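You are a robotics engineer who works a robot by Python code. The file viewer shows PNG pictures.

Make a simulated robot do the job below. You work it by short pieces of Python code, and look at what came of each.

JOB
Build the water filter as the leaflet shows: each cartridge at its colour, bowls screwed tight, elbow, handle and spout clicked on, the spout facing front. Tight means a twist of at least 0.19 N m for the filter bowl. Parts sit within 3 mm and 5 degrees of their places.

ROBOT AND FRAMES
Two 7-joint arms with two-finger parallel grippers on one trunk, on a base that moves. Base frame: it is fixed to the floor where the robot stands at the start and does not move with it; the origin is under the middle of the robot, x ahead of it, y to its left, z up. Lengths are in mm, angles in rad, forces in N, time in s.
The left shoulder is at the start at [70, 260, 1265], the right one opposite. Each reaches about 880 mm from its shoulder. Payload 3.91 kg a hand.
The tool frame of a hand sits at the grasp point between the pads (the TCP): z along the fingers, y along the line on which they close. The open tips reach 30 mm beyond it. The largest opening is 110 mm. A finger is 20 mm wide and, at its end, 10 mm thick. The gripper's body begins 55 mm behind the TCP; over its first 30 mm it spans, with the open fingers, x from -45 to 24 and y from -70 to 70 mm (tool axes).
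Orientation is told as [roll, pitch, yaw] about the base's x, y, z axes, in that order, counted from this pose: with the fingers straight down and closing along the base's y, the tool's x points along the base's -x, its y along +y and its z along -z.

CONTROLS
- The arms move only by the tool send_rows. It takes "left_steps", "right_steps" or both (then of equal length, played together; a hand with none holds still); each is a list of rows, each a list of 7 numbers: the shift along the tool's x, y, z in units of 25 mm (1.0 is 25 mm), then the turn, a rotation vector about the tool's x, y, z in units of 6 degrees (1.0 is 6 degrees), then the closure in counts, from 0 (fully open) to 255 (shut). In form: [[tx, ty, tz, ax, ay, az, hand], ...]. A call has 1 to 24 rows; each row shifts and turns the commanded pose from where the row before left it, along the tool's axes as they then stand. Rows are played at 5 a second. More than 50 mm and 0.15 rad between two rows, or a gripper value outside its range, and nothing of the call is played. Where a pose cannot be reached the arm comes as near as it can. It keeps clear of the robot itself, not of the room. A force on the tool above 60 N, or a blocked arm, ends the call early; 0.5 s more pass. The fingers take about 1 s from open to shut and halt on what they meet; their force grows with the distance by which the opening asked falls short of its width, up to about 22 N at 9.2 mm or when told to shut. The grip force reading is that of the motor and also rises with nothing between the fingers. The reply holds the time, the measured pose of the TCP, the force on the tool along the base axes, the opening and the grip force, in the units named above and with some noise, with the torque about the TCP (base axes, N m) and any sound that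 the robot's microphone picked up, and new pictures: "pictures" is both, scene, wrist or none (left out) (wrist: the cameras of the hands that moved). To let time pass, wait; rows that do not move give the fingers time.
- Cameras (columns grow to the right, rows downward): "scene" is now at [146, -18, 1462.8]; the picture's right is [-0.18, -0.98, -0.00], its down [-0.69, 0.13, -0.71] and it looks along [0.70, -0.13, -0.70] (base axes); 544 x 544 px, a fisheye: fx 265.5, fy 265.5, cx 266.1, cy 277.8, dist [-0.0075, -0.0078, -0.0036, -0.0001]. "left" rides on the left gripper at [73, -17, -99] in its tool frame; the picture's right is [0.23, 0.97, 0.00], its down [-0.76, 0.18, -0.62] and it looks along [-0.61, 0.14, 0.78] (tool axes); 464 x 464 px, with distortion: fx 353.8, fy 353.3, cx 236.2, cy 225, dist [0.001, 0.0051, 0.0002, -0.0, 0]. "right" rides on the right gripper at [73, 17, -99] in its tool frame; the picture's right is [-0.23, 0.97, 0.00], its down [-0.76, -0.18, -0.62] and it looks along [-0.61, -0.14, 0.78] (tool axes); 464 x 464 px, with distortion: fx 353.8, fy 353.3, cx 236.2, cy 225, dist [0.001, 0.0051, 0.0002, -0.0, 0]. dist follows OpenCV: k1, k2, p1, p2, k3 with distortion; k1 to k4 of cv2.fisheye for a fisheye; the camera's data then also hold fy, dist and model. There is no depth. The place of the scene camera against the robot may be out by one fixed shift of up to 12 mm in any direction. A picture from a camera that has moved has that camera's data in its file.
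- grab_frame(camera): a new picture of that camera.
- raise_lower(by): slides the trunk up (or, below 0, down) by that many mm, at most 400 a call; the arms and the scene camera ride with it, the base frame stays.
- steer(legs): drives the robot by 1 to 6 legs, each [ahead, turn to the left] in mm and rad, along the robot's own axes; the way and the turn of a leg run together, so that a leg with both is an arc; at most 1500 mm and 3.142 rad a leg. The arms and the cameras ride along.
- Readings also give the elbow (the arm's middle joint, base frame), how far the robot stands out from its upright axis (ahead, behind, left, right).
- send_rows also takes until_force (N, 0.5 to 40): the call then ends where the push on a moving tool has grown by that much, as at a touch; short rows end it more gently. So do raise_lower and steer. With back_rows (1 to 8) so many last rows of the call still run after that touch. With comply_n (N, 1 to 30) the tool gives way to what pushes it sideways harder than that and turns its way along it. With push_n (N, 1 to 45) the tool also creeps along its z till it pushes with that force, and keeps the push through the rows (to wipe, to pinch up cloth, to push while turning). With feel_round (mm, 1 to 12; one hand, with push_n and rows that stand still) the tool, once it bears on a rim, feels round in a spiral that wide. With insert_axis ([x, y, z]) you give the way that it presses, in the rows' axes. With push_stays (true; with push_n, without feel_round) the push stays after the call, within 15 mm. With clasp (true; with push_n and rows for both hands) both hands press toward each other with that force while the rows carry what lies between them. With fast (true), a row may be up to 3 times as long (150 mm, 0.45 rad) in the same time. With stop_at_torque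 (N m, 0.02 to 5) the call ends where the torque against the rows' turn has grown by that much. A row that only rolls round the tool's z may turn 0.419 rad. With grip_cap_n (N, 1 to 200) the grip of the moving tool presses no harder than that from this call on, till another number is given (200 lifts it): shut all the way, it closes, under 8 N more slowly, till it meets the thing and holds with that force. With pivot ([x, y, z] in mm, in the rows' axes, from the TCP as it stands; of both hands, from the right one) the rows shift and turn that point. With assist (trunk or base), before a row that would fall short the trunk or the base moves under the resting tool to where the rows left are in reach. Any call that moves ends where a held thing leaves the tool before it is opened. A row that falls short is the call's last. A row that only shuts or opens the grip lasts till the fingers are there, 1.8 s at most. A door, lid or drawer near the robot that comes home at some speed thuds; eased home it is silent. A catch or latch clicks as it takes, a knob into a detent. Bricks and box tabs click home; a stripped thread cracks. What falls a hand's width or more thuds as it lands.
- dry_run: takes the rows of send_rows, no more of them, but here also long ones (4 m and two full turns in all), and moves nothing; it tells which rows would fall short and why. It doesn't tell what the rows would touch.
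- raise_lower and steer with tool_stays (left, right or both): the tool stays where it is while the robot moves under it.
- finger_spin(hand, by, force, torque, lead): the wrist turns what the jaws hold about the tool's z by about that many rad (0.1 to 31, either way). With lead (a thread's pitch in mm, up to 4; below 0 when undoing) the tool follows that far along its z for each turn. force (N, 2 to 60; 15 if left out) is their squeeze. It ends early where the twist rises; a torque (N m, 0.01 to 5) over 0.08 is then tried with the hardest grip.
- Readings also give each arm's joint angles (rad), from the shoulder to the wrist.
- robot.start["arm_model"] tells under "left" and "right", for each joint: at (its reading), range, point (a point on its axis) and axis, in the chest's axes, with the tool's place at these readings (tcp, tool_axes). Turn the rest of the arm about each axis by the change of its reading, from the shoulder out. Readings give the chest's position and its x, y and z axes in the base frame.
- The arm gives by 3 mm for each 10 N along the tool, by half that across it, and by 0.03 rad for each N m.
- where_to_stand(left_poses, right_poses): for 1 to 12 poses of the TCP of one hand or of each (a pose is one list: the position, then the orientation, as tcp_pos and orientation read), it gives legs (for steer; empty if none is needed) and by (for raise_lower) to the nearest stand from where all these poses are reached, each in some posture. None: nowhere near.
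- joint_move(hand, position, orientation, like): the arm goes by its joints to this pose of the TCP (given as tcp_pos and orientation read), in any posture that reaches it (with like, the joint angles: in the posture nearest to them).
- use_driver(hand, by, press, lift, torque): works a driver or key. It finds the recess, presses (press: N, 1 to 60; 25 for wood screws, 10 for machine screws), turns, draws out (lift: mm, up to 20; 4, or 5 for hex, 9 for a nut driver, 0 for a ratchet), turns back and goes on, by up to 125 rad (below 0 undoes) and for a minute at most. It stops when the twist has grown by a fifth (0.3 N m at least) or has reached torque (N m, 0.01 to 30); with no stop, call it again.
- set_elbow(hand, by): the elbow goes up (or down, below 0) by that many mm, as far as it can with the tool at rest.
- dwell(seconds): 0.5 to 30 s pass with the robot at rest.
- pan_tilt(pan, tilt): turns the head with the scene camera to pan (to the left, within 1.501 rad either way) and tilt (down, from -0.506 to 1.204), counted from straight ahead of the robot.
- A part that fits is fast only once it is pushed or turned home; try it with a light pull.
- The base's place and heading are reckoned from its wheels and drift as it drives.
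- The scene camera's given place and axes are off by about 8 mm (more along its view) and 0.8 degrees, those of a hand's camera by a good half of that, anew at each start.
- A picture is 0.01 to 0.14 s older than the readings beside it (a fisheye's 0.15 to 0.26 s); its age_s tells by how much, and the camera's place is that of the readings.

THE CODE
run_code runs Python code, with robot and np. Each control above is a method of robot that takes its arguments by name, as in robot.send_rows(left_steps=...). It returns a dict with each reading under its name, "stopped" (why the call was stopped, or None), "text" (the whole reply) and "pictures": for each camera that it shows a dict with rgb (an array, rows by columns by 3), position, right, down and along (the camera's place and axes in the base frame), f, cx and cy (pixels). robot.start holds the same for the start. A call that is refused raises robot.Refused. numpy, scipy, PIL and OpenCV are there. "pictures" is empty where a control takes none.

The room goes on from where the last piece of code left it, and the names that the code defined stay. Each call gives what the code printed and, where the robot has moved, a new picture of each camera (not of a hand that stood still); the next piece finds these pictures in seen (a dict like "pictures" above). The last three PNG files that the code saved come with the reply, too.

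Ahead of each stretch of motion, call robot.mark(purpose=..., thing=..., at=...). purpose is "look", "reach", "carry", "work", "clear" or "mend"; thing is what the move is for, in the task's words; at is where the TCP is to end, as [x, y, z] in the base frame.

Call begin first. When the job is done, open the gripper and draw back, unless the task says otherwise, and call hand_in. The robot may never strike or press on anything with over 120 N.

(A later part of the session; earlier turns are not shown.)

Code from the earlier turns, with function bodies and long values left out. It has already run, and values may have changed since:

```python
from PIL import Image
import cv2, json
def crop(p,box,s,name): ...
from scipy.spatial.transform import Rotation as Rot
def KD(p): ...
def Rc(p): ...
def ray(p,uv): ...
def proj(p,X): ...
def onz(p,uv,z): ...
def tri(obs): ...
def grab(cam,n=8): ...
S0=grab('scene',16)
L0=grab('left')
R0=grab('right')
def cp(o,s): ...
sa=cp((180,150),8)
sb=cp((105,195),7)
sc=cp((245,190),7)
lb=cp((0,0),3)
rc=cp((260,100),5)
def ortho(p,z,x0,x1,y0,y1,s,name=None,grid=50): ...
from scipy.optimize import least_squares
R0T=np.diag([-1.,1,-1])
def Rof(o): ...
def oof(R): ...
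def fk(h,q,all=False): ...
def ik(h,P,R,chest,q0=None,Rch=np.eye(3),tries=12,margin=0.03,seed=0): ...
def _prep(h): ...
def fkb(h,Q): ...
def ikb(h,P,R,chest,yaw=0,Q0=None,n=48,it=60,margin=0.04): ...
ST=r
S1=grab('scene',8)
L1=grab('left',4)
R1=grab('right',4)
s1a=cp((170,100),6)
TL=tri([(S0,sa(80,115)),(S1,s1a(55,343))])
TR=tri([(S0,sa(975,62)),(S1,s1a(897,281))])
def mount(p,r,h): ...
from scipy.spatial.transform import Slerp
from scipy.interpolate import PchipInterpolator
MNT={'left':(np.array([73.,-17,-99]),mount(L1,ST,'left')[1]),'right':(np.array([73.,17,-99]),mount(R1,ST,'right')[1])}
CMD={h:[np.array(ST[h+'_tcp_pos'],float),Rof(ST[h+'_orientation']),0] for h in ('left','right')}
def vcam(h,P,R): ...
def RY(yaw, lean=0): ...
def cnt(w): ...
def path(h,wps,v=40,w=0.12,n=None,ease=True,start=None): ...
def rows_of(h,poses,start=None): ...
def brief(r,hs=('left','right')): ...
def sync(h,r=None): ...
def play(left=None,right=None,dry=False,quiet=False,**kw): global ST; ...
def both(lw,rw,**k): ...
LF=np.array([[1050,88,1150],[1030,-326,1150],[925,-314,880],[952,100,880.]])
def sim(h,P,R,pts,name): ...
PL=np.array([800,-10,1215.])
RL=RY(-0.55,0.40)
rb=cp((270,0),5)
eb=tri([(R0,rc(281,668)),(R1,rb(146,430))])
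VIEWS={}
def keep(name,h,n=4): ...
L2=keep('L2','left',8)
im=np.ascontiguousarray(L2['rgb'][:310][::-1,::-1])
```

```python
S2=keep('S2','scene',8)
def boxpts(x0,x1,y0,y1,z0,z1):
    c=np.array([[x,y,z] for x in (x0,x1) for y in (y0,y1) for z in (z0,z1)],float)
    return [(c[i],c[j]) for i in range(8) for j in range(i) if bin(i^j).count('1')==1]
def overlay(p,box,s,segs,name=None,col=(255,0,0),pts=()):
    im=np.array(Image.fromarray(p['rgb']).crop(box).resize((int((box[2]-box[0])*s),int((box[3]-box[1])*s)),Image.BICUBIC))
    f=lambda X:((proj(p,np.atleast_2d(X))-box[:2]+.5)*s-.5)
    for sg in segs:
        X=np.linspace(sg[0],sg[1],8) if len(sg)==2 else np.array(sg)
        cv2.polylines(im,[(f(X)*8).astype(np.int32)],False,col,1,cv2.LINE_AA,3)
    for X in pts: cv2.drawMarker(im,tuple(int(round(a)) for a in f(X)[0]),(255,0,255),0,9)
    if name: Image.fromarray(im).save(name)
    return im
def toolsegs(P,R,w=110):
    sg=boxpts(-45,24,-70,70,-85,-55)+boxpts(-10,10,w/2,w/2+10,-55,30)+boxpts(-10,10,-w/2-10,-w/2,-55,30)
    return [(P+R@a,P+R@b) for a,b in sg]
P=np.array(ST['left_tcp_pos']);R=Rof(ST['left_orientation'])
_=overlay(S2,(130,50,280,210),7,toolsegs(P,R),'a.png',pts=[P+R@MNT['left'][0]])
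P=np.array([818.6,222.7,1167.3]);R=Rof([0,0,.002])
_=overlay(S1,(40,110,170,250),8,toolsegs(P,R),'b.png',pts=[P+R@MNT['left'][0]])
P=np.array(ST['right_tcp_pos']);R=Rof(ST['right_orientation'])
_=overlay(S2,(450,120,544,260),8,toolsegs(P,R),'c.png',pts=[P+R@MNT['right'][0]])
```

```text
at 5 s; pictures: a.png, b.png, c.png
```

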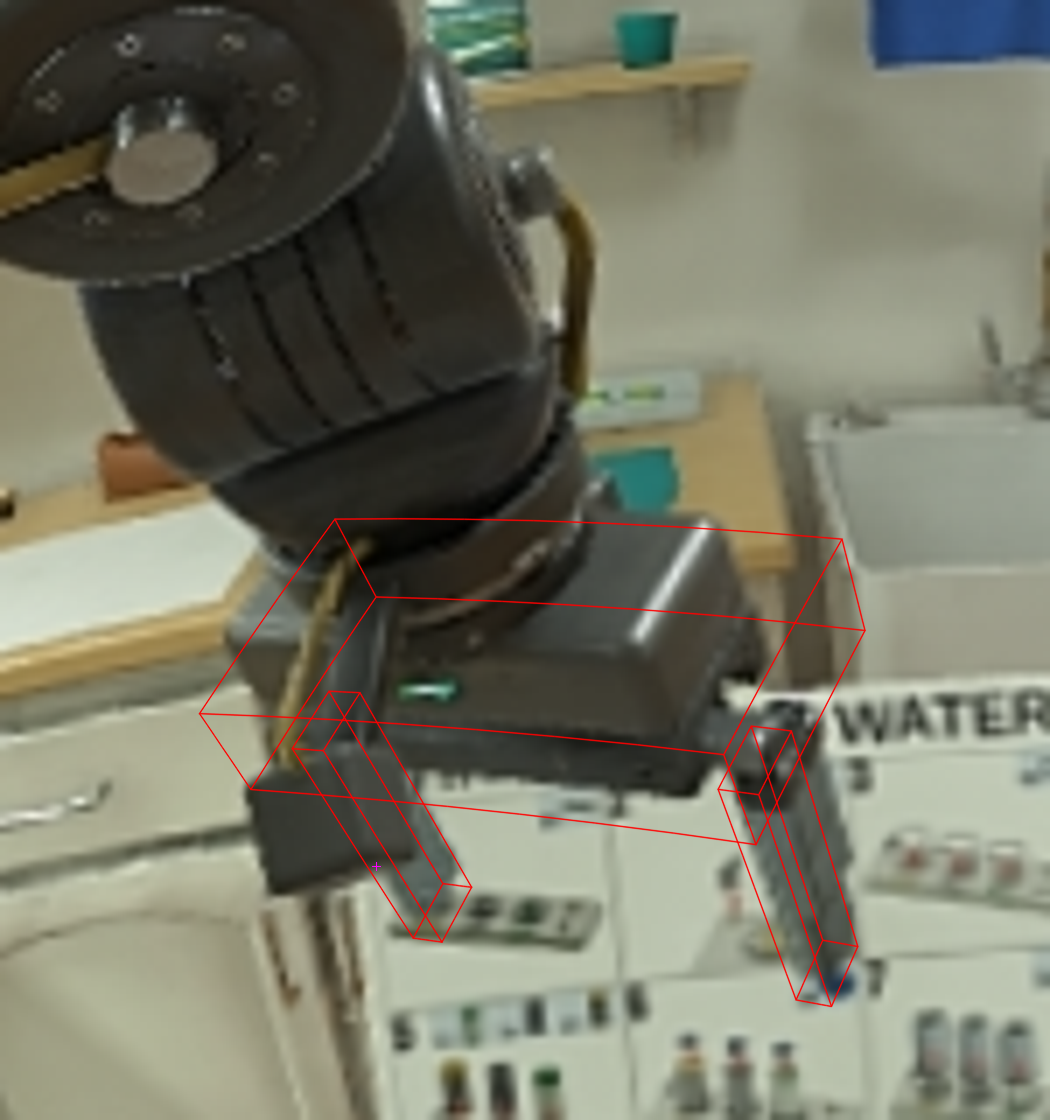

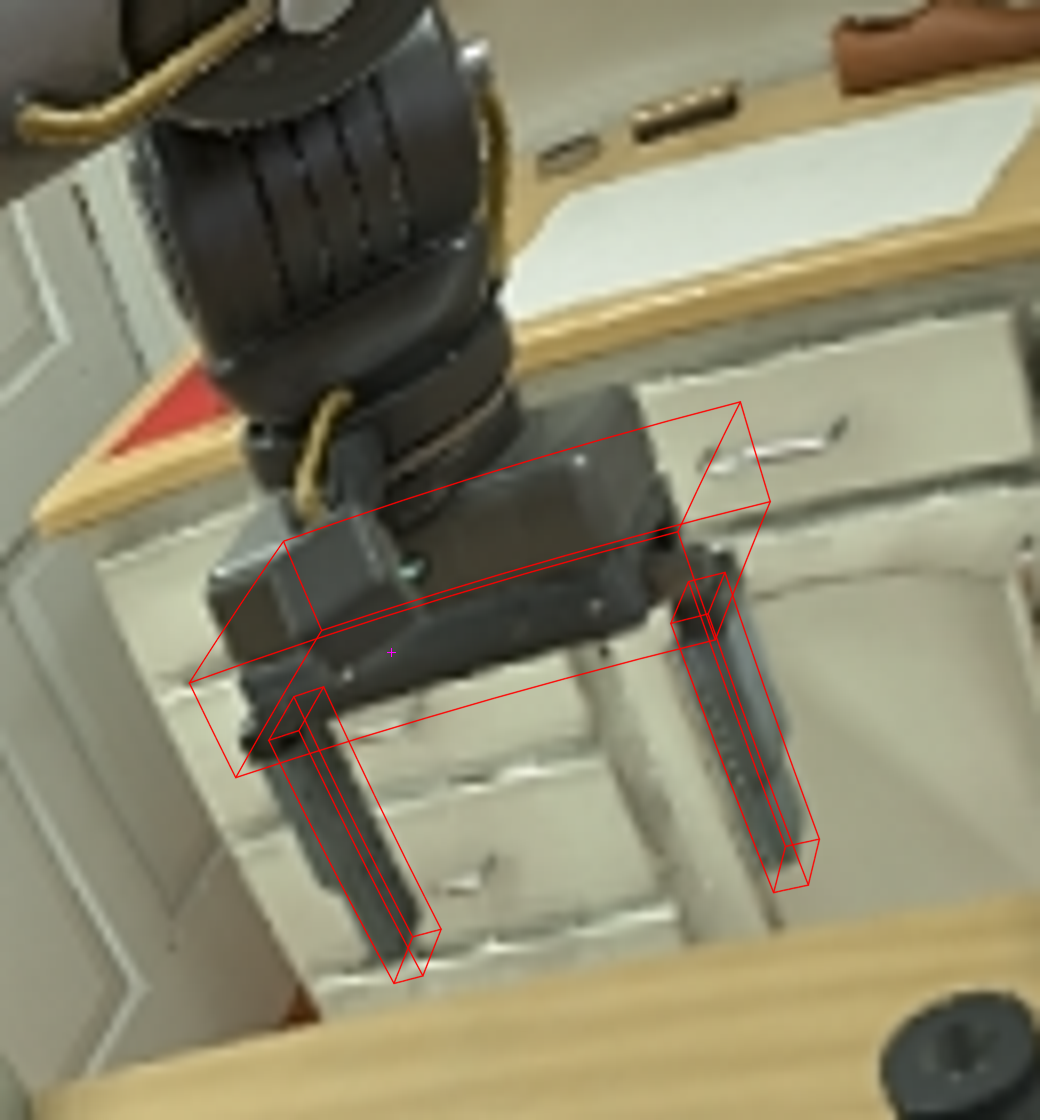

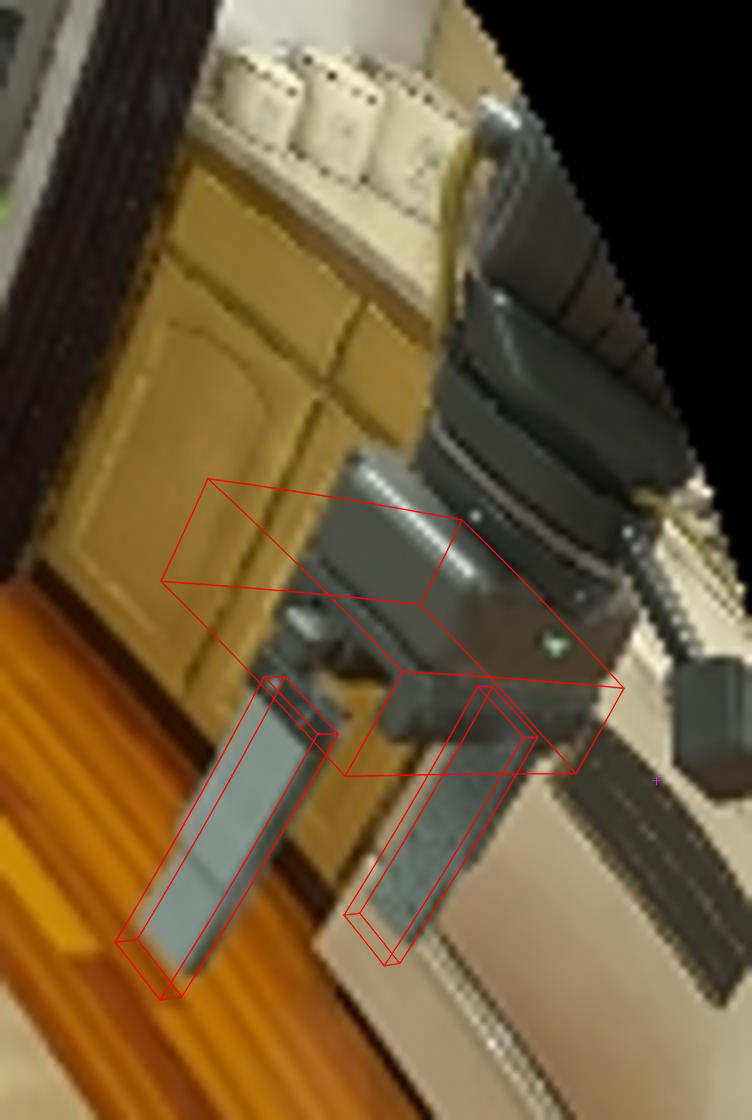

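```python
def grab(cam,n=4):
    ps=[robot.grab_frame(camera=cam)['pictures'][cam] for i in range(n)]
    p=dict(ps[-1]); p['rgb']=np.clip(np.mean([q['rgb'].astype(np.float32) for q in ps],0)+.5,0,255).astype(np.uint8)
    p['position']=np.mean([q['position'] for q in ps],0)
    C=Rot.from_matrix(np.array([Rc(q) for q in ps])).mean().as_matrix(); p['right'],p['down'],p['along']=C.T
    p['spread']=np.std([q['position'] for q in ps],0)
    return p
TH=-0.06
RE=RY(np.pi/2+TH,0.35)
PR=np.array([669,-505,1015.]); PLw=np.array([640,300,1090.])
pp=both([(PLw,RY(-np.pi/2+TH),0)],[([640,-525,1130],RY(0.9,0.2),40),(PR,RE,cnt(70))])
play(**pp,dry=True)
# whole right-hand way for the elbow, tested only
play(right=path('right',[([640,-525,1130],RY(0.9,0.2)),(PR,RE),([669,-475,915],),([669,-505,1015],),([690,-420,1120],),([690,-200,1110],),([695,120,1030],),([695,150,950],)]),dry=True)
```

```text
left 14 rows; every row is in reach
right 14 rows; every row is in reach
right 40 rows; right hand would fall short: row 16, 17, 18, 19, 20 (row 16: joint 1, 2 at its end (1 is at the shoulder); short by 71.0 mm and 0.0 rad; another posture of the arm reaches the last pose; with assist the robot looks for a place from which the rows are in reach)
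at 5 s; pictures: scene
```

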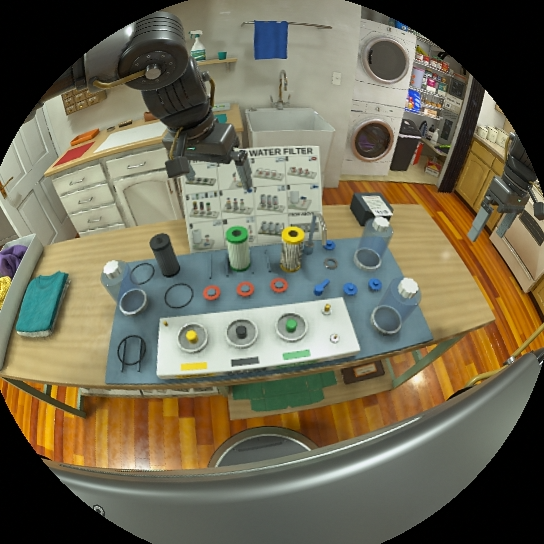

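```python
CH=np.array([226.5,0,1264.5])
def sols(h,P,R,n=200):
    e,Q,ps=ikb(h,P,R,CH,n=n,it=80,margin=0.02); ok=e<1; Q=Q[ok]; el=ps[ok,3]
    o=np.lexsort((el[:,2],np.round(Q[:,2]/2.6))); return Q[o],el[o],e.min()
for P,R in (([669,-505,1015],RE),([695,150,950],RE),([640,-525,1170],RY(1.0,.2))):
    Q,el,e=sols('right',P,R); print(P,e,len(Q))
    for q,l in list(zip(Q,el))[::max(1,len(Q)//12)]: print('  ',q,l.round())
```

```text
[669, -505, 1015] 6.208877706491107e-15 99
   [ 1.6   1.31 -1.58  1.63 -1.45  0.33  0.41] [ 425. -617. 1267.]
   [ 1.6   1.31 -1.58  1.63 -1.45  0.33  0.41] [ 425. -617. 1267.]
   [ 1.6   1.31 -1.59  1.63 -1.44  0.33  0.41] [ 425. -617. 1268.]
   [ 2.08  1.27 -2.25  1.67 -1.2   0.44  0.48] [ 425. -614. 1314.]
   [-1.13  1.86  0.99  1.67 -1.24  0.42  0.46] [ 425. -615. 1306.]
   [-0.74  2.04  0.28  1.73 -0.81  0.56  0.61] [ 438. -594. 1377.]
   [-0.68  2.17  0.04  1.75 -0.54  0.61  0.71] [ 454. -572. 1411.]
   [-0.8   2.55 -0.49  1.76  0.32  0.63  1.04] [ 533. -484. 1459.]
   [1.87 0.24 1.97 1.63 1.45 0.33 1.43] [ 645. -377. 1360.]
   [1.9  0.25 2.   1.64 1.4  0.35 1.42] [ 641. -380. 1368.]
   [1.99 0.29 2.12 1.67 1.23 0.43 1.37] [ 627. -393. 1394.]
   [2.28 0.51 2.54 1.75 0.54 0.61 1.13] [ 557. -461. 1454.]
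   [2.29 0.52 2.55 1.75 0.52 0.61 1.12] [ 555. -463. 1455.]
[695, 150, 950] 1.8968755443547924e-14 45
   [ 1.25 -0.17 -1.3   1.31 -1.43 -0.35  1.41] [ 648. -166. 1157.]
   [ 1.3  -0.16 -1.38  1.33 -1.37 -0.29  1.44] [ 653. -169. 1171.]
   [ 1.33 -0.16 -1.44  1.35 -1.32 -0.25  1.47] [ 656. -171. 1181.]
   [ 1.35 -0.15 -1.47  1.36 -1.29 -0.22  1.49] [ 657. -172. 1188.]
   [ 1.38 -0.15 -1.52  1.37 -1.25 -0.19  1.51] [ 659. -173. 1197.]
   [ 1.45 -0.15 -1.63  1.39 -1.15 -0.11  1.57] [ 663. -173. 1219.]
   [ 1.55 -0.16 -1.79  1.43 -1.   -0.02  1.65] [ 665. -169. 1251.]
   [ 1.67 -0.2  -1.98  1.47 -0.8   0.08  1.77] [ 661. -157. 1290.]
   [ 1.81 -0.27 -2.2   1.5  -0.55  0.16  1.93] [ 649. -135. 1331.]
   [ 1.84 -0.29 -2.26  1.51 -0.48  0.18  1.97] [ 644. -128. 1341.]
   [ 1.87 -0.31 -2.3   1.51 -0.42  0.19  2.  ] [ 640. -123. 1348.]
   [ 1.91 -0.35 -2.39  1.52 -0.31  0.21  2.06] [ 632. -110. 1360.]
   [ 1.94 -0.38 -2.45  1.52 -0.24  0.22  2.11] [ 625. -101. 1367.]
   [ 1.24 -0.17 -1.28  1.31 -1.45 -0.37  1.4 ] [ 647. -165. 1154.]
   [ 1.24 -0.17 -1.29  1.31 -1.44 -0.36  1.41] [ 647. -166. 1155.]
[640, -525, 1170] 1.1356574287589205e-14 89
   [-0.34  1.95  0.52  1.83 -1.45  0.49  1.05] [ 373. -606. 1402.]
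   [-0.25  2.02  0.33  1.84 -1.31  0.54  1.08] [ 367. -596. 1426.]
   [-0.22  2.05  0.27  1.85 -1.25  0.56  1.09] [ 366. -591. 1436.]
   [-0.21  2.07  0.24  1.85 -1.22  0.56  1.1 ] [ 365. -589. 1441.]
   [-0.17  2.15  0.09  1.87 -1.07  0.6   1.14] [ 363. -575. 1466.]
   [-0.18  2.4  -0.24  1.91 -0.59  0.69  1.27] [ 376. -521. 1529.]
   [-0.23  2.53 -0.39  1.92 -0.33  0.71  1.35] [ 393. -487. 1553.]
   [-0.24  2.55 -0.41  1.92 -0.29  0.71  1.36] [ 396. -483. 1556.]
   [2.18 0.11 1.69 1.83 1.45 0.49 1.83] [ 605. -330. 1474.]
   [2.18 0.11 1.7  1.83 1.43 0.5  1.83] [ 604. -330. 1476.]
   [2.26 0.12 1.8  1.85 1.3  0.54 1.8 ] [ 587. -334. 1497.]
   [2.56 0.23 2.17 1.9  0.71 0.67 1.65] [ 510. -370. 1559.]
   [2.7  0.33 2.36 1.92 0.38 0.71 1.56] [ 466. -403. 1573.]
at 5 s; pictures: none, as the robot has not moved
```

```python
q0=np.array(ST['right_joint angles'])
for P in ([665,-535,1100],[669,-505,1015]):
    e,Q,ps=ikb('right',P,RE,CH,Q0=[[2.1,1.2,-2.25,1.7,-1.2,.45,.5]],it=100); print(e,Q)
    s=np.linspace(0,1,11)[:,None]; p,T,ps,ax=fkb('right',q0+(Q[0]-q0)*s)
    print(np.c_[p+CH,T[:,:,2],ps[:,3]+CH].round(1))
```

```text
[0.] [[ 2.35  1.24 -2.35  1.57 -1.43  0.57  0.35]]
[[ 588.9 -526.7 1209.2    0.     0.    -1.   343.1 -516.1 1540.9]
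 [ 551.2 -577.2 1201.6    0.1    0.1   -1.   281.1 -551.3 1507.5]
 [ 521.8 -605.7 1171.4    0.2    0.2   -1.   237.7 -581.1 1458.4]
 [ 509.1 -612.8 1128.8    0.2    0.3   -0.9  216.7 -604.9 1401.8]
 [ 514.8 -602.1 1085.3    0.2    0.4   -0.9  218.7 -622.4 1346.6]
 [ 535.2 -579.8 1050.3    0.2    0.5   -0.8  240.9 -633.8 1301.1]
 [ 564.2 -553.2 1029.3    0.2    0.6   -0.8  277.5 -639.1 1271.9]
 [ 595.6 -529.9 1023.9    0.1    0.6   -0.8  321.1 -638.8 1262.8]
 [ 625.1 -516.5 1033.9    0.1    0.6   -0.8  363.6 -633.5 1274.9]
 [ 649.3 -517.7 1059.2    0.     0.5   -0.9  397.  -623.7 1306. ]
 [ 665.  -535.  1100.     0.     0.3   -0.9  414.9 -610.  1351.5]]
[0.] [[ 2.09  1.26 -2.27  1.68 -1.19  0.44  0.48]]
[[ 588.9 -526.7 1209.2    0.     0.    -1.   343.1 -516.1 1540.9]
 [ 555.2 -573.5 1196.1    0.1    0.1   -1.   287.4 -550.5 1508.8]
 [ 528.7 -600.5 1163.7    0.2    0.2   -1.   247.4 -579.8 1463.3]
 [ 516.2 -608.  1119.8    0.2    0.3   -0.9  226.4 -603.3 1410.6]
 [ 519.4 -598.5 1073.9    0.2    0.4   -0.9  225.1 -621.  1357.9]
 [ 535.8 -576.7 1033.6    0.2    0.5   -0.9  242.  -632.7 1311.9]
 [ 560.8 -548.8 1004.1    0.2    0.5   -0.8  273.2 -638.7 1278.2]
 [ 589.6 -521.8  987.4    0.1    0.5   -0.8  313.5 -639.2 1260.8]
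 [ 618.5 -502.2  983.5    0.1    0.5   -0.8  356.4 -634.8 1261.7]
 [ 645.5 -495.5  992.4    0.     0.5   -0.9  395.7 -626.  1280.6]
 [ 669.  -505.  1015.     0.     0.3   -0.9  425.4 -613.4 1315.1]]
at 5 s; pictures: none, as the robot has not moved
```

```python
robot.mark(purpose='reach',thing='elbow',at=[669,-475,915])
P=[665,-548,1110]
e,Q,ps=ikb('right',P,RE,CH,Q0=[[2.2,1.2,-2.2,1.6,-1.4,.5,.4]],it=100); print(e,Q)
r=robot.joint_move(hand='right',position=P,orientation=[float(a) for a in oof(RE)],like=[float(a) for a in Q[0]]); ST=r
CMD['right']=[np.array(P,float),RE,0]; brief(r,['right'])
if not r['stopped'] and r['right_joint angles'][0]>1:
    R2=keep('R2','right')
    pp=both([(PLw,RY(-np.pi/2+TH),0)],[(PR,RE,cnt(70))])
    r=play(**pp)
    R3=keep('R3','right'); L3=keep('L3','left'); S3=keep('S3','scene')
    crop(R3,(0,0,464,320),3,'a.png'); crop(L3,(0,0,464,320),3,'b.png'); crop(R2,(0,0,464,320),3,'c.png'); print(R3['spread'])
```

```text
[0.] [[ 2.42  1.21 -2.44  1.52 -1.43  0.61  0.3 ]]
right tcp [664.6, -548.9, 1110.9] ori [0.004, -0.353, 1.509] err [-0.4 -0.9  0.9] F [-0.7, 0.8, 0.4] M [0.02, -0.02, 0.05] w 110.3 gf 0.1 q [ 2.41  1.21 -2.42  1.51 -1.44  0.61  0.29]
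t 10.4 chest [225.4, -1.1, 1265.1] stopped: None []
left tcp [639.1, 299.3, 1090.4] ori [0.004, -0.001, -1.637] err [-0.9 -0.7  0.4] F [0.1, -0.6, -0.3] M [-0.02, -0.02, 0.0] w 110.0 gf 0.0 q [ 2.21  0.77 -2.13  2.28 -1.21  0.28  1.37]
right tcp [667.6, -505.2, 1014.8] ori [0.002, -0.35, 1.515] err [-1.4 -0.2 -0.2] F [-0.5, -0.6, 0.1] M [0.0, 0.04, 0.02] w 70.3 gf 0.0 q [ 2.08  1.27 -2.25  1.68 -1.21  0.44  0.48]
t 13.4 chest [225.8, -0.4, 1264.4] stopped: None ["left joints allow a turn about the tool's z of: [4.363, -1.571]", "right joints allow a turn about the tool's z of: [2.443, -3.491]"]
[0. 0. 0.]
at 13 s; pictures: scene, right, left, a.png, b.png, c.png
```

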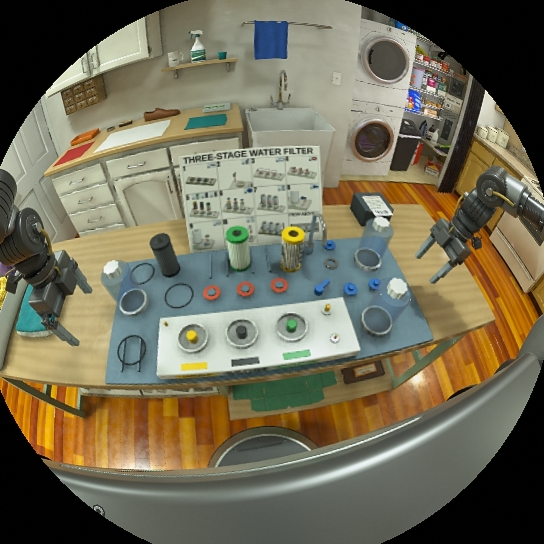

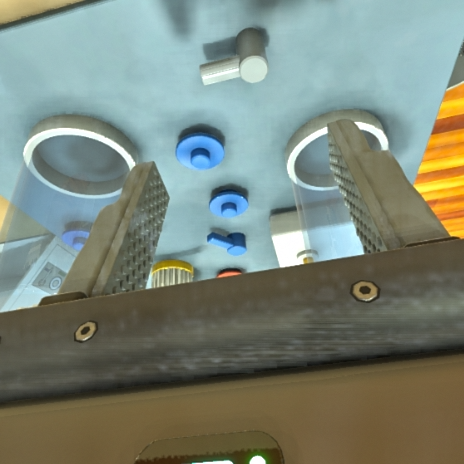

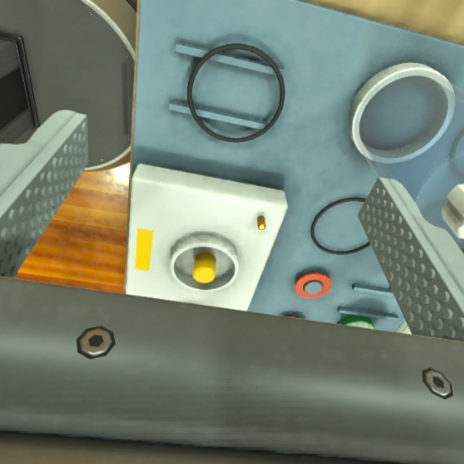

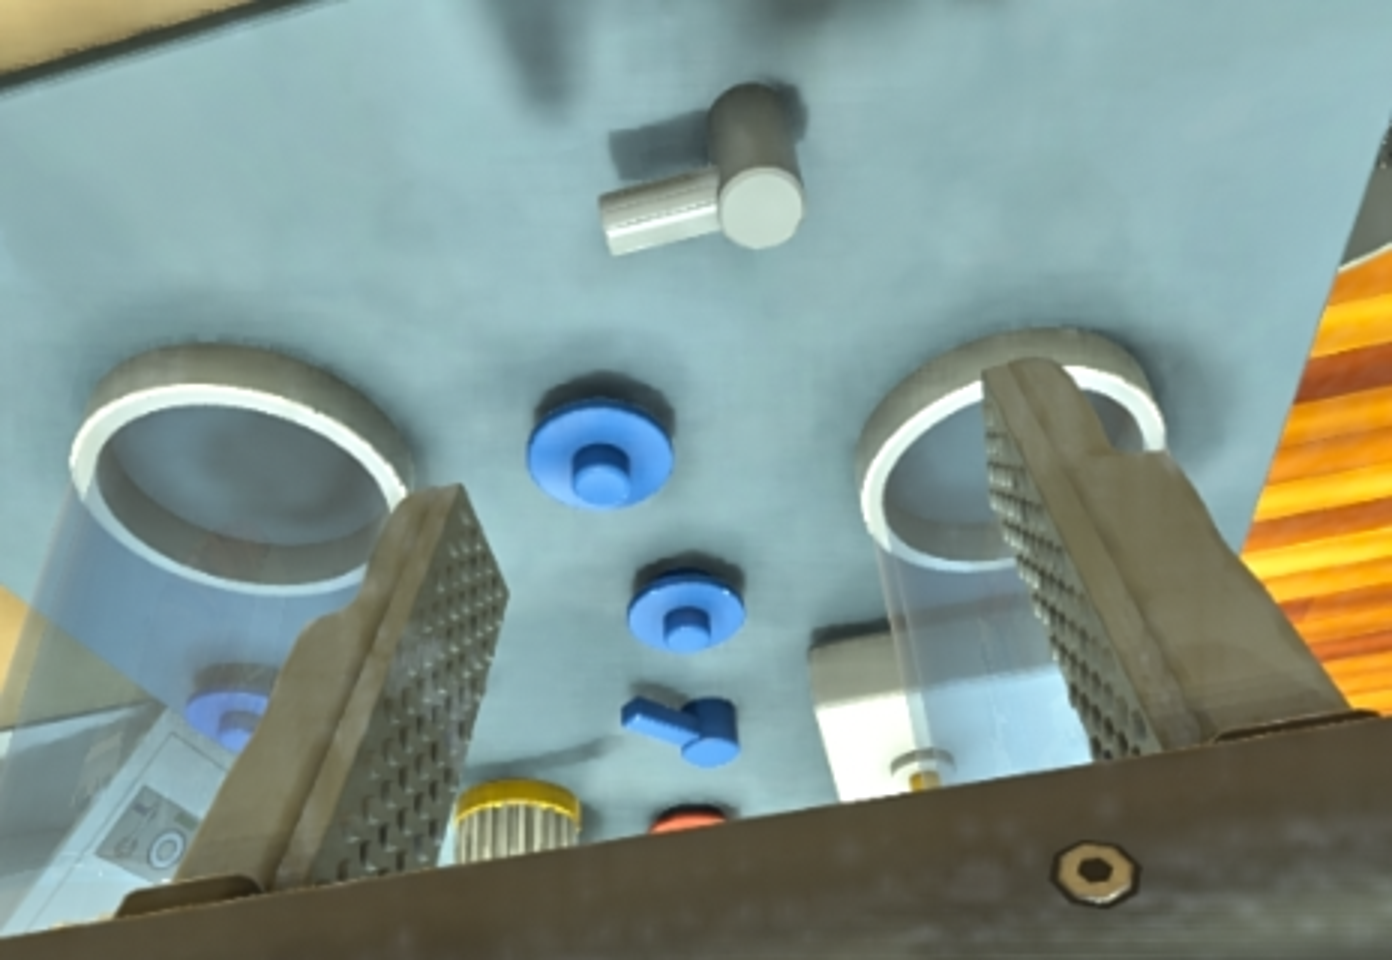

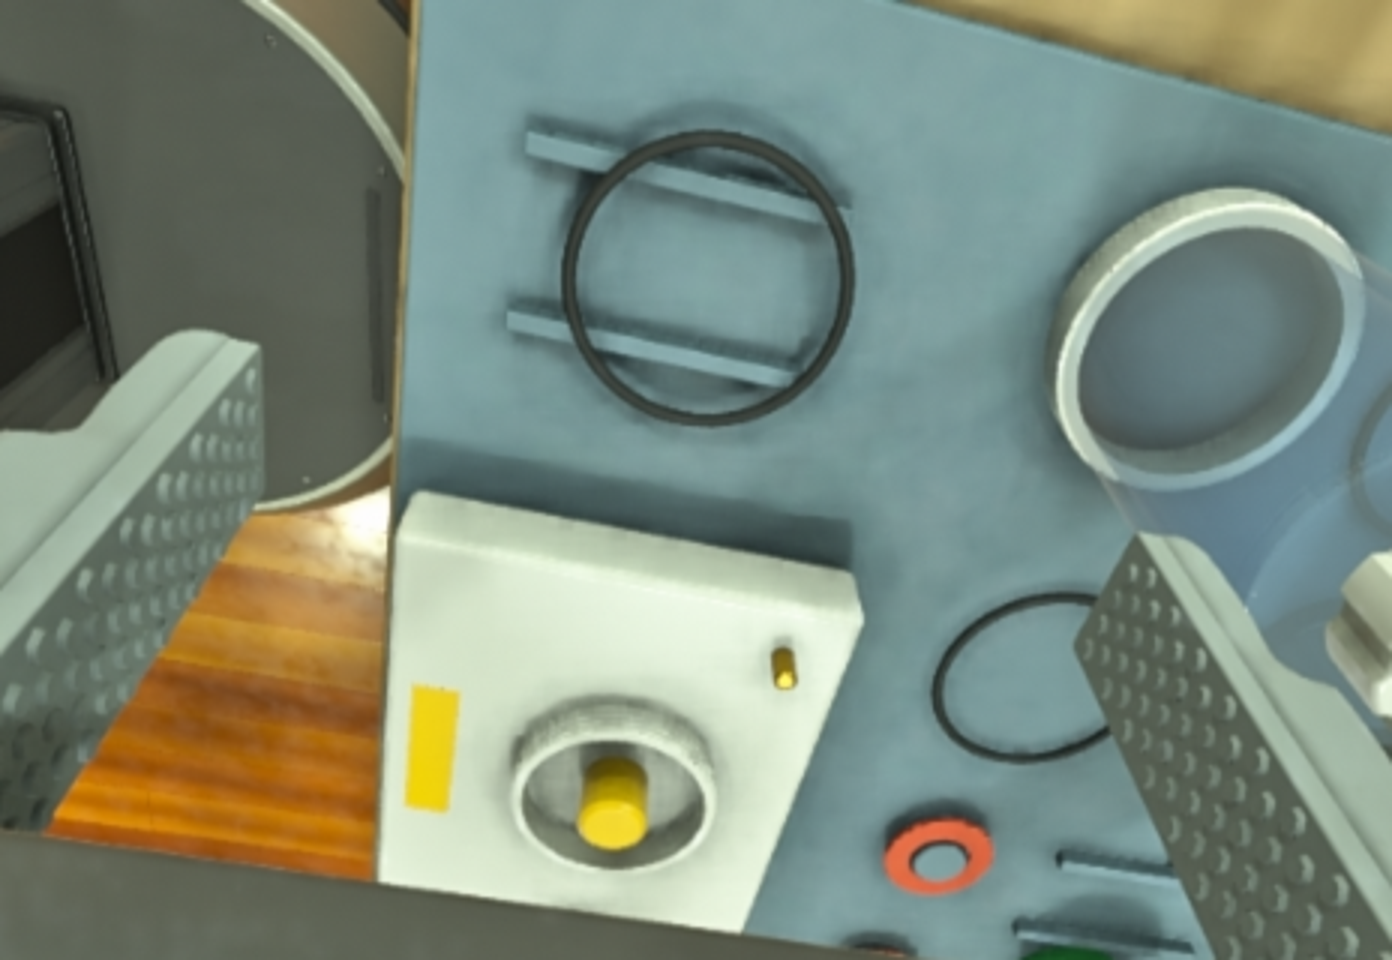

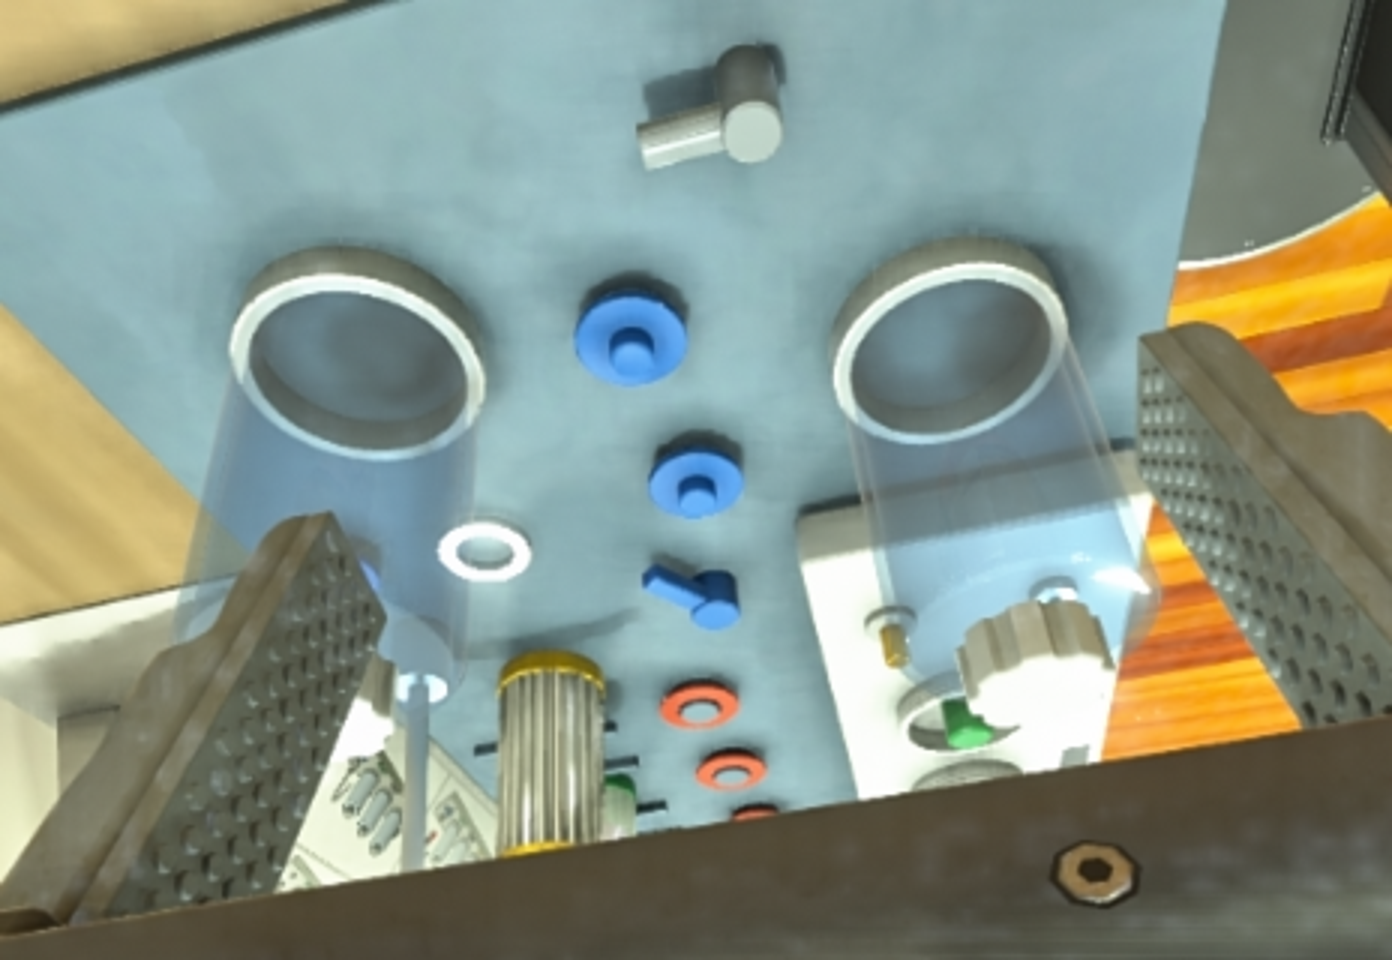

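```python
a=ortho(S2,882,500,980,-550,-150,2,grid=50); b=ortho(S3,882,500,980,-550,-150,2,grid=50)
Image.fromarray(np.hstack([a,b])).save('a.png')
d=np.abs(S2['rgb'].astype(int)-S3['rgb'].astype(int)).sum(2).clip(0,255).astype(np.uint8)
Image.fromarray(d[200:400,90:450]).resize((1440,800),Image.BICUBIC).save('b.png')
print(onz(R0,rc(572,442),885),onz(R2,lb(950,352),885),onz(R3,lb(1012,468),885))
print(S2['position'],S3['position'])
```

```text
[ 594.02 -382.16  885.  ] [ 605.41 -367.42  885.  ] [ 607.18 -367.36  885.  ]
[ 363.9  -17.8 1450.8] [ 363.7  -17.7 1450.6]
at 13 s; pictures: a.png, b.png
```

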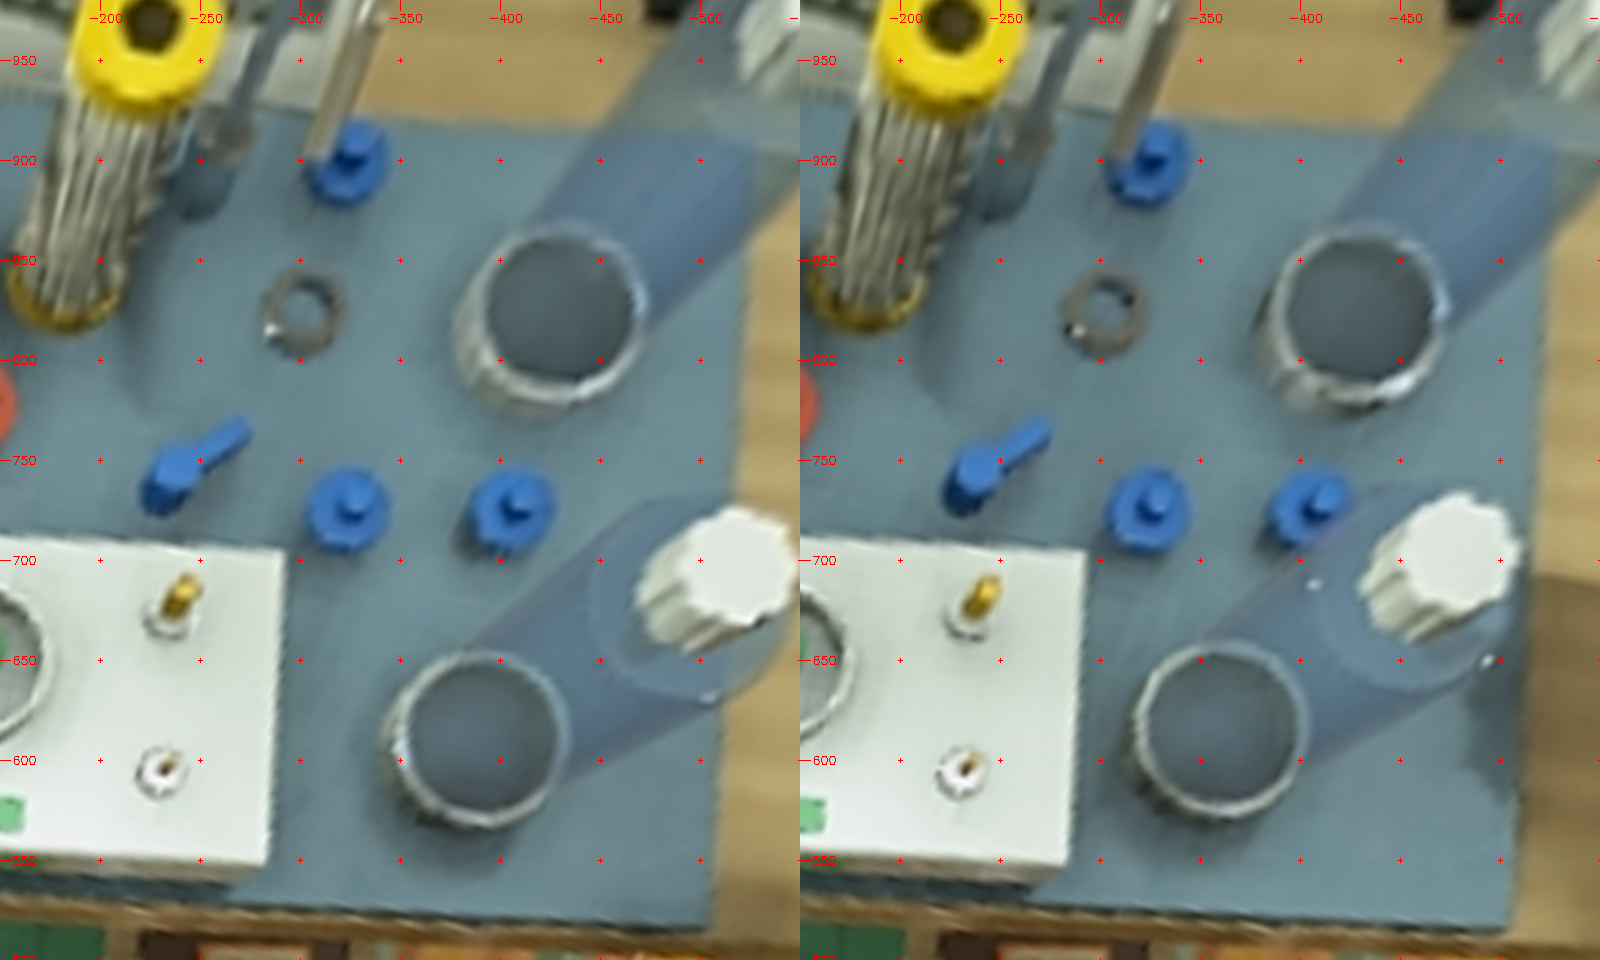

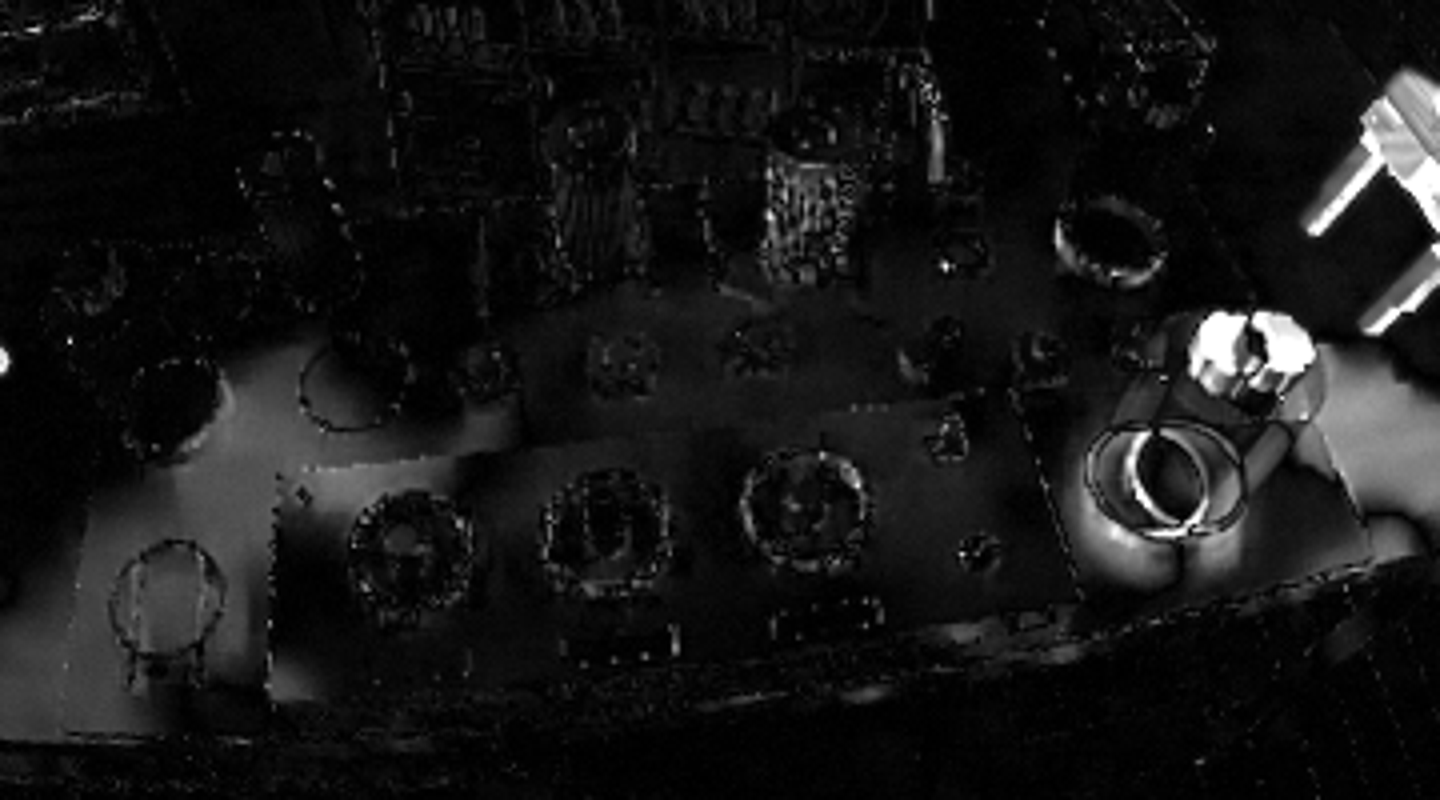

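```python
for n,p,h in (('S0',S0,'scene'),('L0',L0,'left'),('R0',R0,'right'),('S1',S1,'scene'),('L1',L1,'left'),('R1',R1,'right')):
    p['hand']=h; VIEWS[n]=p
so=lambda c,r:tuple(proj(S1,[1000-r/1.6,380-c/1.6,882.]))
l2=lambda x,y:(463-((x+.5)/3.4-.5),309-((y+.5)/3.4-.5))
s1b=cp((180,200),8)
OBS=dict(
 or1=dict(S0=sb(256,816),L0=lb(781,297),S1=so(179,562),L3=lb(708,278)),
 or2=dict(S0=sb(555,549),L0=lb(399,561),S1=so(388,329)),
 or3=dict(S0=sb(345,438),L0=lb(629,777),S1=so(197,164),L1=lb(743,356)),
 matFL=dict(S0=sb(77,1000),L0=lb(1078,113),S1=so(62,697)),
 matFR=dict(S0=sc(1098,835),R0=rc(85,232),S1=so(1415,773)),
 matBR=dict(S1=so(1448,138),R1=rb(50,1205),L2=l2(1540,775)),
 ysp=dict(S0=sb(615,700),L0=lb(243,208),S1=so(437,527),L3=lb(612,820)),
 gsp=dict(S0=sc(205,682),S1=so(831,550),R2=lb(970,735)),
 nip=dict(S0=sb(468,648),L0=lb(455,396),S1=so(328,455),L3=lb(786,681)),
 ysock=dict(S0=sb(623,720),L0=lb(252,193),S1=so(442,542),L3=lb(614,798)),
 wa1=dict(S0=sb(746,528),S1=so(534,341),L3=lb(939,859)),
 wa2=dict(S0=sb(938,510),S1=so(679,349),R2=lb(732,772)),
 wa3=dict(S0=sc(153,527),S1=so(825,356),R2=lb(700,707)),
 ytop=dict(S0=sa(785,584),S1=s1b(905,273),L2=l2(1268,905)),
 gtop=dict(S0=sa(428,583),S1=s1b(458,272),L2=l2(721,937)),
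 ktop=dict(S0=sb(468,230),L1=lb(426,438)),
 capA=dict(S0=sc(572,545),S1=so(1131,438),R1=rb(810,525),R2=lb(698,499),R3=lb(686,636)),
 capB=dict(S1=so(1264,433),R0=rc(517,755),R1=rb(462,598),R2=lb(631,356),R3=lb(601,484)),
 capC=dict(S1=so(1131,156),L2=l2(1402,868)),
 elb=dict(R0=rc(281,668),R1=rb(146,430),R2=lb(751,131),R3=lb(761,207)),
 hand=dict(S0=sc(383,543),S1=so(990,407),R2=lb(716,613),R3=lb(711,751)),
 ring=dict(S0=sc(467,430),S1=so(1091,281),R2=lb(484,553)),
 bowlF=dict(S0=sc(692,405),S1=so(1294,286),R1=rb(388,916),R2=lb(358,366)),
 bowlL=dict(S0=sb(287,572),S1=so(165,324),L0=lb(704,630),L3=lb(1208,347)),
 knobL=dict(S0=sb(185,332),L0=lb(706,888),L1=lb(963,172)),
 knobN0=dict(S0=sc(872,455),S1=so(1430,490),R1=rb(828,205)),
)
CAL={h:np.zeros(6) for h in ('left','right','scene')}; ODO=np.zeros(3); VD={}
def corr(p,cal=None,odo=None,vd=None):
    c=(cal or CAL)[p['hand']]; C=Rc(p); C=Rot.from_matrix(C).as_matrix(); q=dict(p)
    pos=p['position']+C@c[:3]; C=C@Rot.from_rotvec(c[3:]*1e-3).as_matrix()
    if vd is not None: pos=pos+vd[:3]; C=Rot.from_rotvec(vd[3:]*1e-3).as_matrix()@C
    if odo is not None:
        Z=Rot.from_euler('z',odo[2]*1e-3).as_matrix(); pos=Z@pos+np.r_[odo[:2],0]; C=Z@C
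    q['position']=pos; q['right'],q['down'],q['along']=C.T; return q
def V(n): return corr(VIEWS[n],odo=ODO if n in('S0','L0','R0') else None,vd=VD.get(n))
names=list(OBS); X0=np.array([tri([(VIEWS[v],u) for v,u in OBS[n].items()])[0] for n in names]); vs=sorted({v for o in OBS.values() for v in o})
def unpack(x):
    return {h:x[6*i:6*i+6] for i,h in enumerate(('left','right','scene'))},x[18:21],{v:x[21+6*i:27+6*i] for i,v in enumerate(vs)},x[21+6*len(vs):].reshape(-1,3)
def res(x):
    cal,odo,vd,X=unpack(x); r=[]
    for v in vs:
        p=corr(VIEWS[v],cal,odo if v in('S0','L0','R0') else None,vd[v]); ids=[i for i,n in enumerate(names) if v in OBS[n]]
        r.append(((proj(p,X[ids])-np.array([OBS[names[i]][v] for i in ids]))/0.4).ravel())
    r+=[cal['left']/[3,3,3,6,6,6],cal['right']/[3,3,3,6,6,6],cal['scene']/[9,9,9,10,10,10],odo/[3,3,4]]+[vd[v]/[.5,.5,.5,1.5,1.5,1.5] for v in vs]
    return np.concatenate(r)
s=least_squares(res,np.r_[np.zeros(21+6*len(vs)),X0.ravel()],loss='soft_l1',f_scale=1.5)
cal,ODO,VD,X=unpack(s.x); CAL.update(cal); print(CAL,ODO,np.std(s.fun))
sd=np.sqrt(np.diag(np.linalg.inv(s.jac.T@s.jac))); print(sd[:21])
LM={n:X[i] for i,n in enumerate(names)}
for i,n in enumerate(names): print(n,X[i].round(1),sd[21+6*len(vs)+3*i:][:3].round(1),{v:round(float(np.linalg.norm(proj(V(v),X[i])-u)),1) for v,u in OBS[n].items()})
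```

```text
{'left': array([ 2.66,  1.49,  6.2 , -6.47, -3.13,  1.01]), 'right': array([-0.26,  2.46, -0.22, -9.12, -9.69,  2.29]), 'scene': array([ 6.46,  1.2 ,  1.8 , -2.93, -4.72,  4.93])} [-1.92 -2.26  6.57] 2.1355847808190904
[1.56 2.03 2.3  3.8  4.11 3.44 1.5  2.41 1.83 3.67 3.85 3.41 3.43 3.07 2.16 3.83 4.27 3.07 0.95 1.83 2.18]
or1 [647.5 266.8 876.1] [0.8 1.  3.4] {'S0': 0.7, 'L0': 0.9, 'S1': 0.9, 'L3': 0.3}
or2 [795.2 136.5 875.6] [2.1 1.1 3.9] {'S0': 0.5, 'L0': 0.1, 'S1': 0.2}
or3 [899.6 257.4 876.4] [2.  1.  3.6] {'S0': 0.2, 'L0': 0.2, 'S1': 0.2, 'L1': 0.2}
matFL [567.3 346.7 868.7] [1.2 1.7 4.1] {'S0': 0.2, 'L0': 0.0, 'S1': 0.3}
matFR [ 515.4 -509.6  871.6] [1.9 1.3 3.7] {'S0': 0.2, 'R0': 0.2, 'S1': 0.3}
matBR [ 969.6 -536.9  802.5] [3.  2.1 4.7] {'S1': 10.8, 'R1': 0.4, 'L2': 7.2}
ysp [641.7  94.5 928.8] [1.  1.3 3. ] {'S0': 0.3, 'L0': 0.3, 'S1': 0.6, 'L3': 0.3}
gsp [ 629.2 -131.3  928.3] [1.2 1.5 2.5] {'S0': 0.1, 'S1': 0.1, 'R2': 0.0}
nip [690.2 160.  921.5] [0.9 1.1 3.1] {'S0': 0.4, 'L0': 0.5, 'S1': 0.7, 'L3': 0.2}
ysock [641.1  93.3 916.7] [1.  1.3 3. ] {'S0': 0.1, 'L0': 0.2, 'S1': 0.3, 'L3': 0.4}
wa1 [783.2  43.6 882.9] [1.4 1.3 3.3] {'S0': 0.4, 'S1': 0.2, 'L3': 0.2}
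wa2 [778.7 -46.2 880.2] [1.8 1.4 2.8] {'S0': 0.2, 'S1': 0.1, 'R2': 0.2}
wa3 [ 773.1 -137.   880.8] [1.6 1.4 2.7] {'S0': 0.3, 'S1': 0.2, 'R2': 0.2}
ytop [ 844.6 -186.9  993.7] [2.1 1.7 3.4] {'S0': 0.1, 'S1': 0.3, 'L2': 0.2}
gtop [878.6 -45.7 989.3] [2.6 1.2 3.9] {'S0': 0.2, 'S1': 0.3, 'L2': 0.1}
ktop [898.2 163.  991.1] [2.2 1.  3.6] {'S0': 0.3, 'L1': 0.1}
capA [ 719.  -322.8  890.7] [1.1 1.3 2.5] {'S0': 0.6, 'S1': 1.0, 'R1': 0.3, 'R2': 0.7, 'R3': 0.3}
capB [ 718.4 -403.2  891.6] [1.  1.1 2.6] {'S1': 0.4, 'R0': 0.1, 'R1': 0.3, 'R2': 0.3, 'R3': 0.4}
capC [ 890.8 -323.4  894.2] [3.5 3.7 5.7] {'S1': 1.7, 'L2': 0.3}
elb [ 657.8 -474.1  899.4] [1.  1.  2.7] {'R0': 0.3, 'R1': 0.2, 'R2': 0.0, 'R3': 0.0}
hand [ 735.5 -236.4  888.6] [1.2 1.4 2.5] {'S0': 0.1, 'S1': 0.3, 'R2': 0.1, 'R3': 0.2}
ring [ 824.2 -305.1  875.6] [1.5 1.4 2.7] {'S0': 0.4, 'S1': 0.2, 'R2': 0.2}
bowlF [ 813.1 -424.5  882.5] [1.5 1.4 2.9] {'S0': 0.4, 'S1': 0.5, 'R1': 1.2, 'R2': 0.4}
bowlL [795.5 272.5 882.2] [1.3 0.9 3.5] {'S0': 0.2, 'S1': 0.6, 'L0': 0.5, 'L3': 0.2}
knobL [ 791.7  272.3 1032.2] [1.3 0.9 3. ] {'S0': 0.3, 'L0': 0.6, 'L1': 0.3}
knobN0 [ 605.3 -386.5 1027.2] [1.  1.2 2.5] {'S0': 0.4, 'S1': 0.1, 'R1': 0.1}
at 13 s; pictures: none, as the robot has not moved
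```

```python
OBS['matBR'].pop('L2')
def tcam(h,cal=None):
    p=vcam(h,np.zeros(3),np.eye(3)); p['hand']=h; return corr(p,cal)
MNT['left']=(np.array([73.,-17,-99]),Rot.from_matrix([mount(VIEWS[v],{'left_orientation':oof(VIEWS[v]['R']),'left_tcp_pos':VIEWS[v]['tcp']},'left')[1] for v in('L2','L3')]).mean().as_matrix())
for v in ('L2','L3','R2','R3'):
    p=VIEWS[v]; print(v,p['R'].T@(p['position']-p['tcp']),Rot.from_matrix(p['R'].T@Rc(p)).as_rotvec()*1000)
for v,h in (('L0','left'),('R0','right')): print(mount(VIEWS[v],robot.start,h)[0],Rot.from_matrix(mount(VIEWS[v],robot.start,h)[1]).as_rotvec()*1000)
ims=[]
for v,h,w in (('L3','left',110),('R2','right',110.3),('R3','right',70.3)):
    p=tcam(h); p['rgb']=VIEWS[v]['rgb']
    row=[]
    for sg in (-1,1):
        c=proj(p,[0,sg*w/2,28]).astype(int); box=(c[0]-35,c[1]-35,c[0]+35,c[1]+35); print(v,sg,box)
        row.append(overlay(p,box,7,[],pts=[[x,sg*w/2,30] for x in(-10,10)]))
    ims.append(np.vstack(row))
Image.fromarray(np.hstack(ims)).save('a.png')
```

```text
L2 [ 71.83 -19.18 -99.55] [-564.16 -450.69 1285.23]
L3 [ 72.96 -16.17 -99.04] [-568.3  -449.88 1286.18]
R2 [ 74.2   18.22 -98.78] [-477.68 -602.45 1722.47]
R3 [ 71.81  17.48 -98.14] [-477.46 -602.11 1724.13]
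[ 72.8 -16.3 -98.5] [-567.08 -452.17 1286.37]
[  74.98   16.78 -100.08] [-476.3  -602.99 1724.5 ]
L3 -1 (np.int64(51), np.int64(102), np.int64(121), np.int64(172))
L3 1 (np.int64(324), np.int64(158), np.int64(394), np.int64(228))
R2 -1 (np.int64(82), np.int64(156), np.int64(152), np.int64(226))
R2 1 (np.int64(343), np.int64(102), np.int64(413), np.int64(172))
R3 -1 (np.int64(125), np.int64(147), np.int64(195), np.int64(217))
R3 1 (np.int64(291), np.int64(112), np.int64(361), np.int64(182))
at 13 s; pictures: a.png
```

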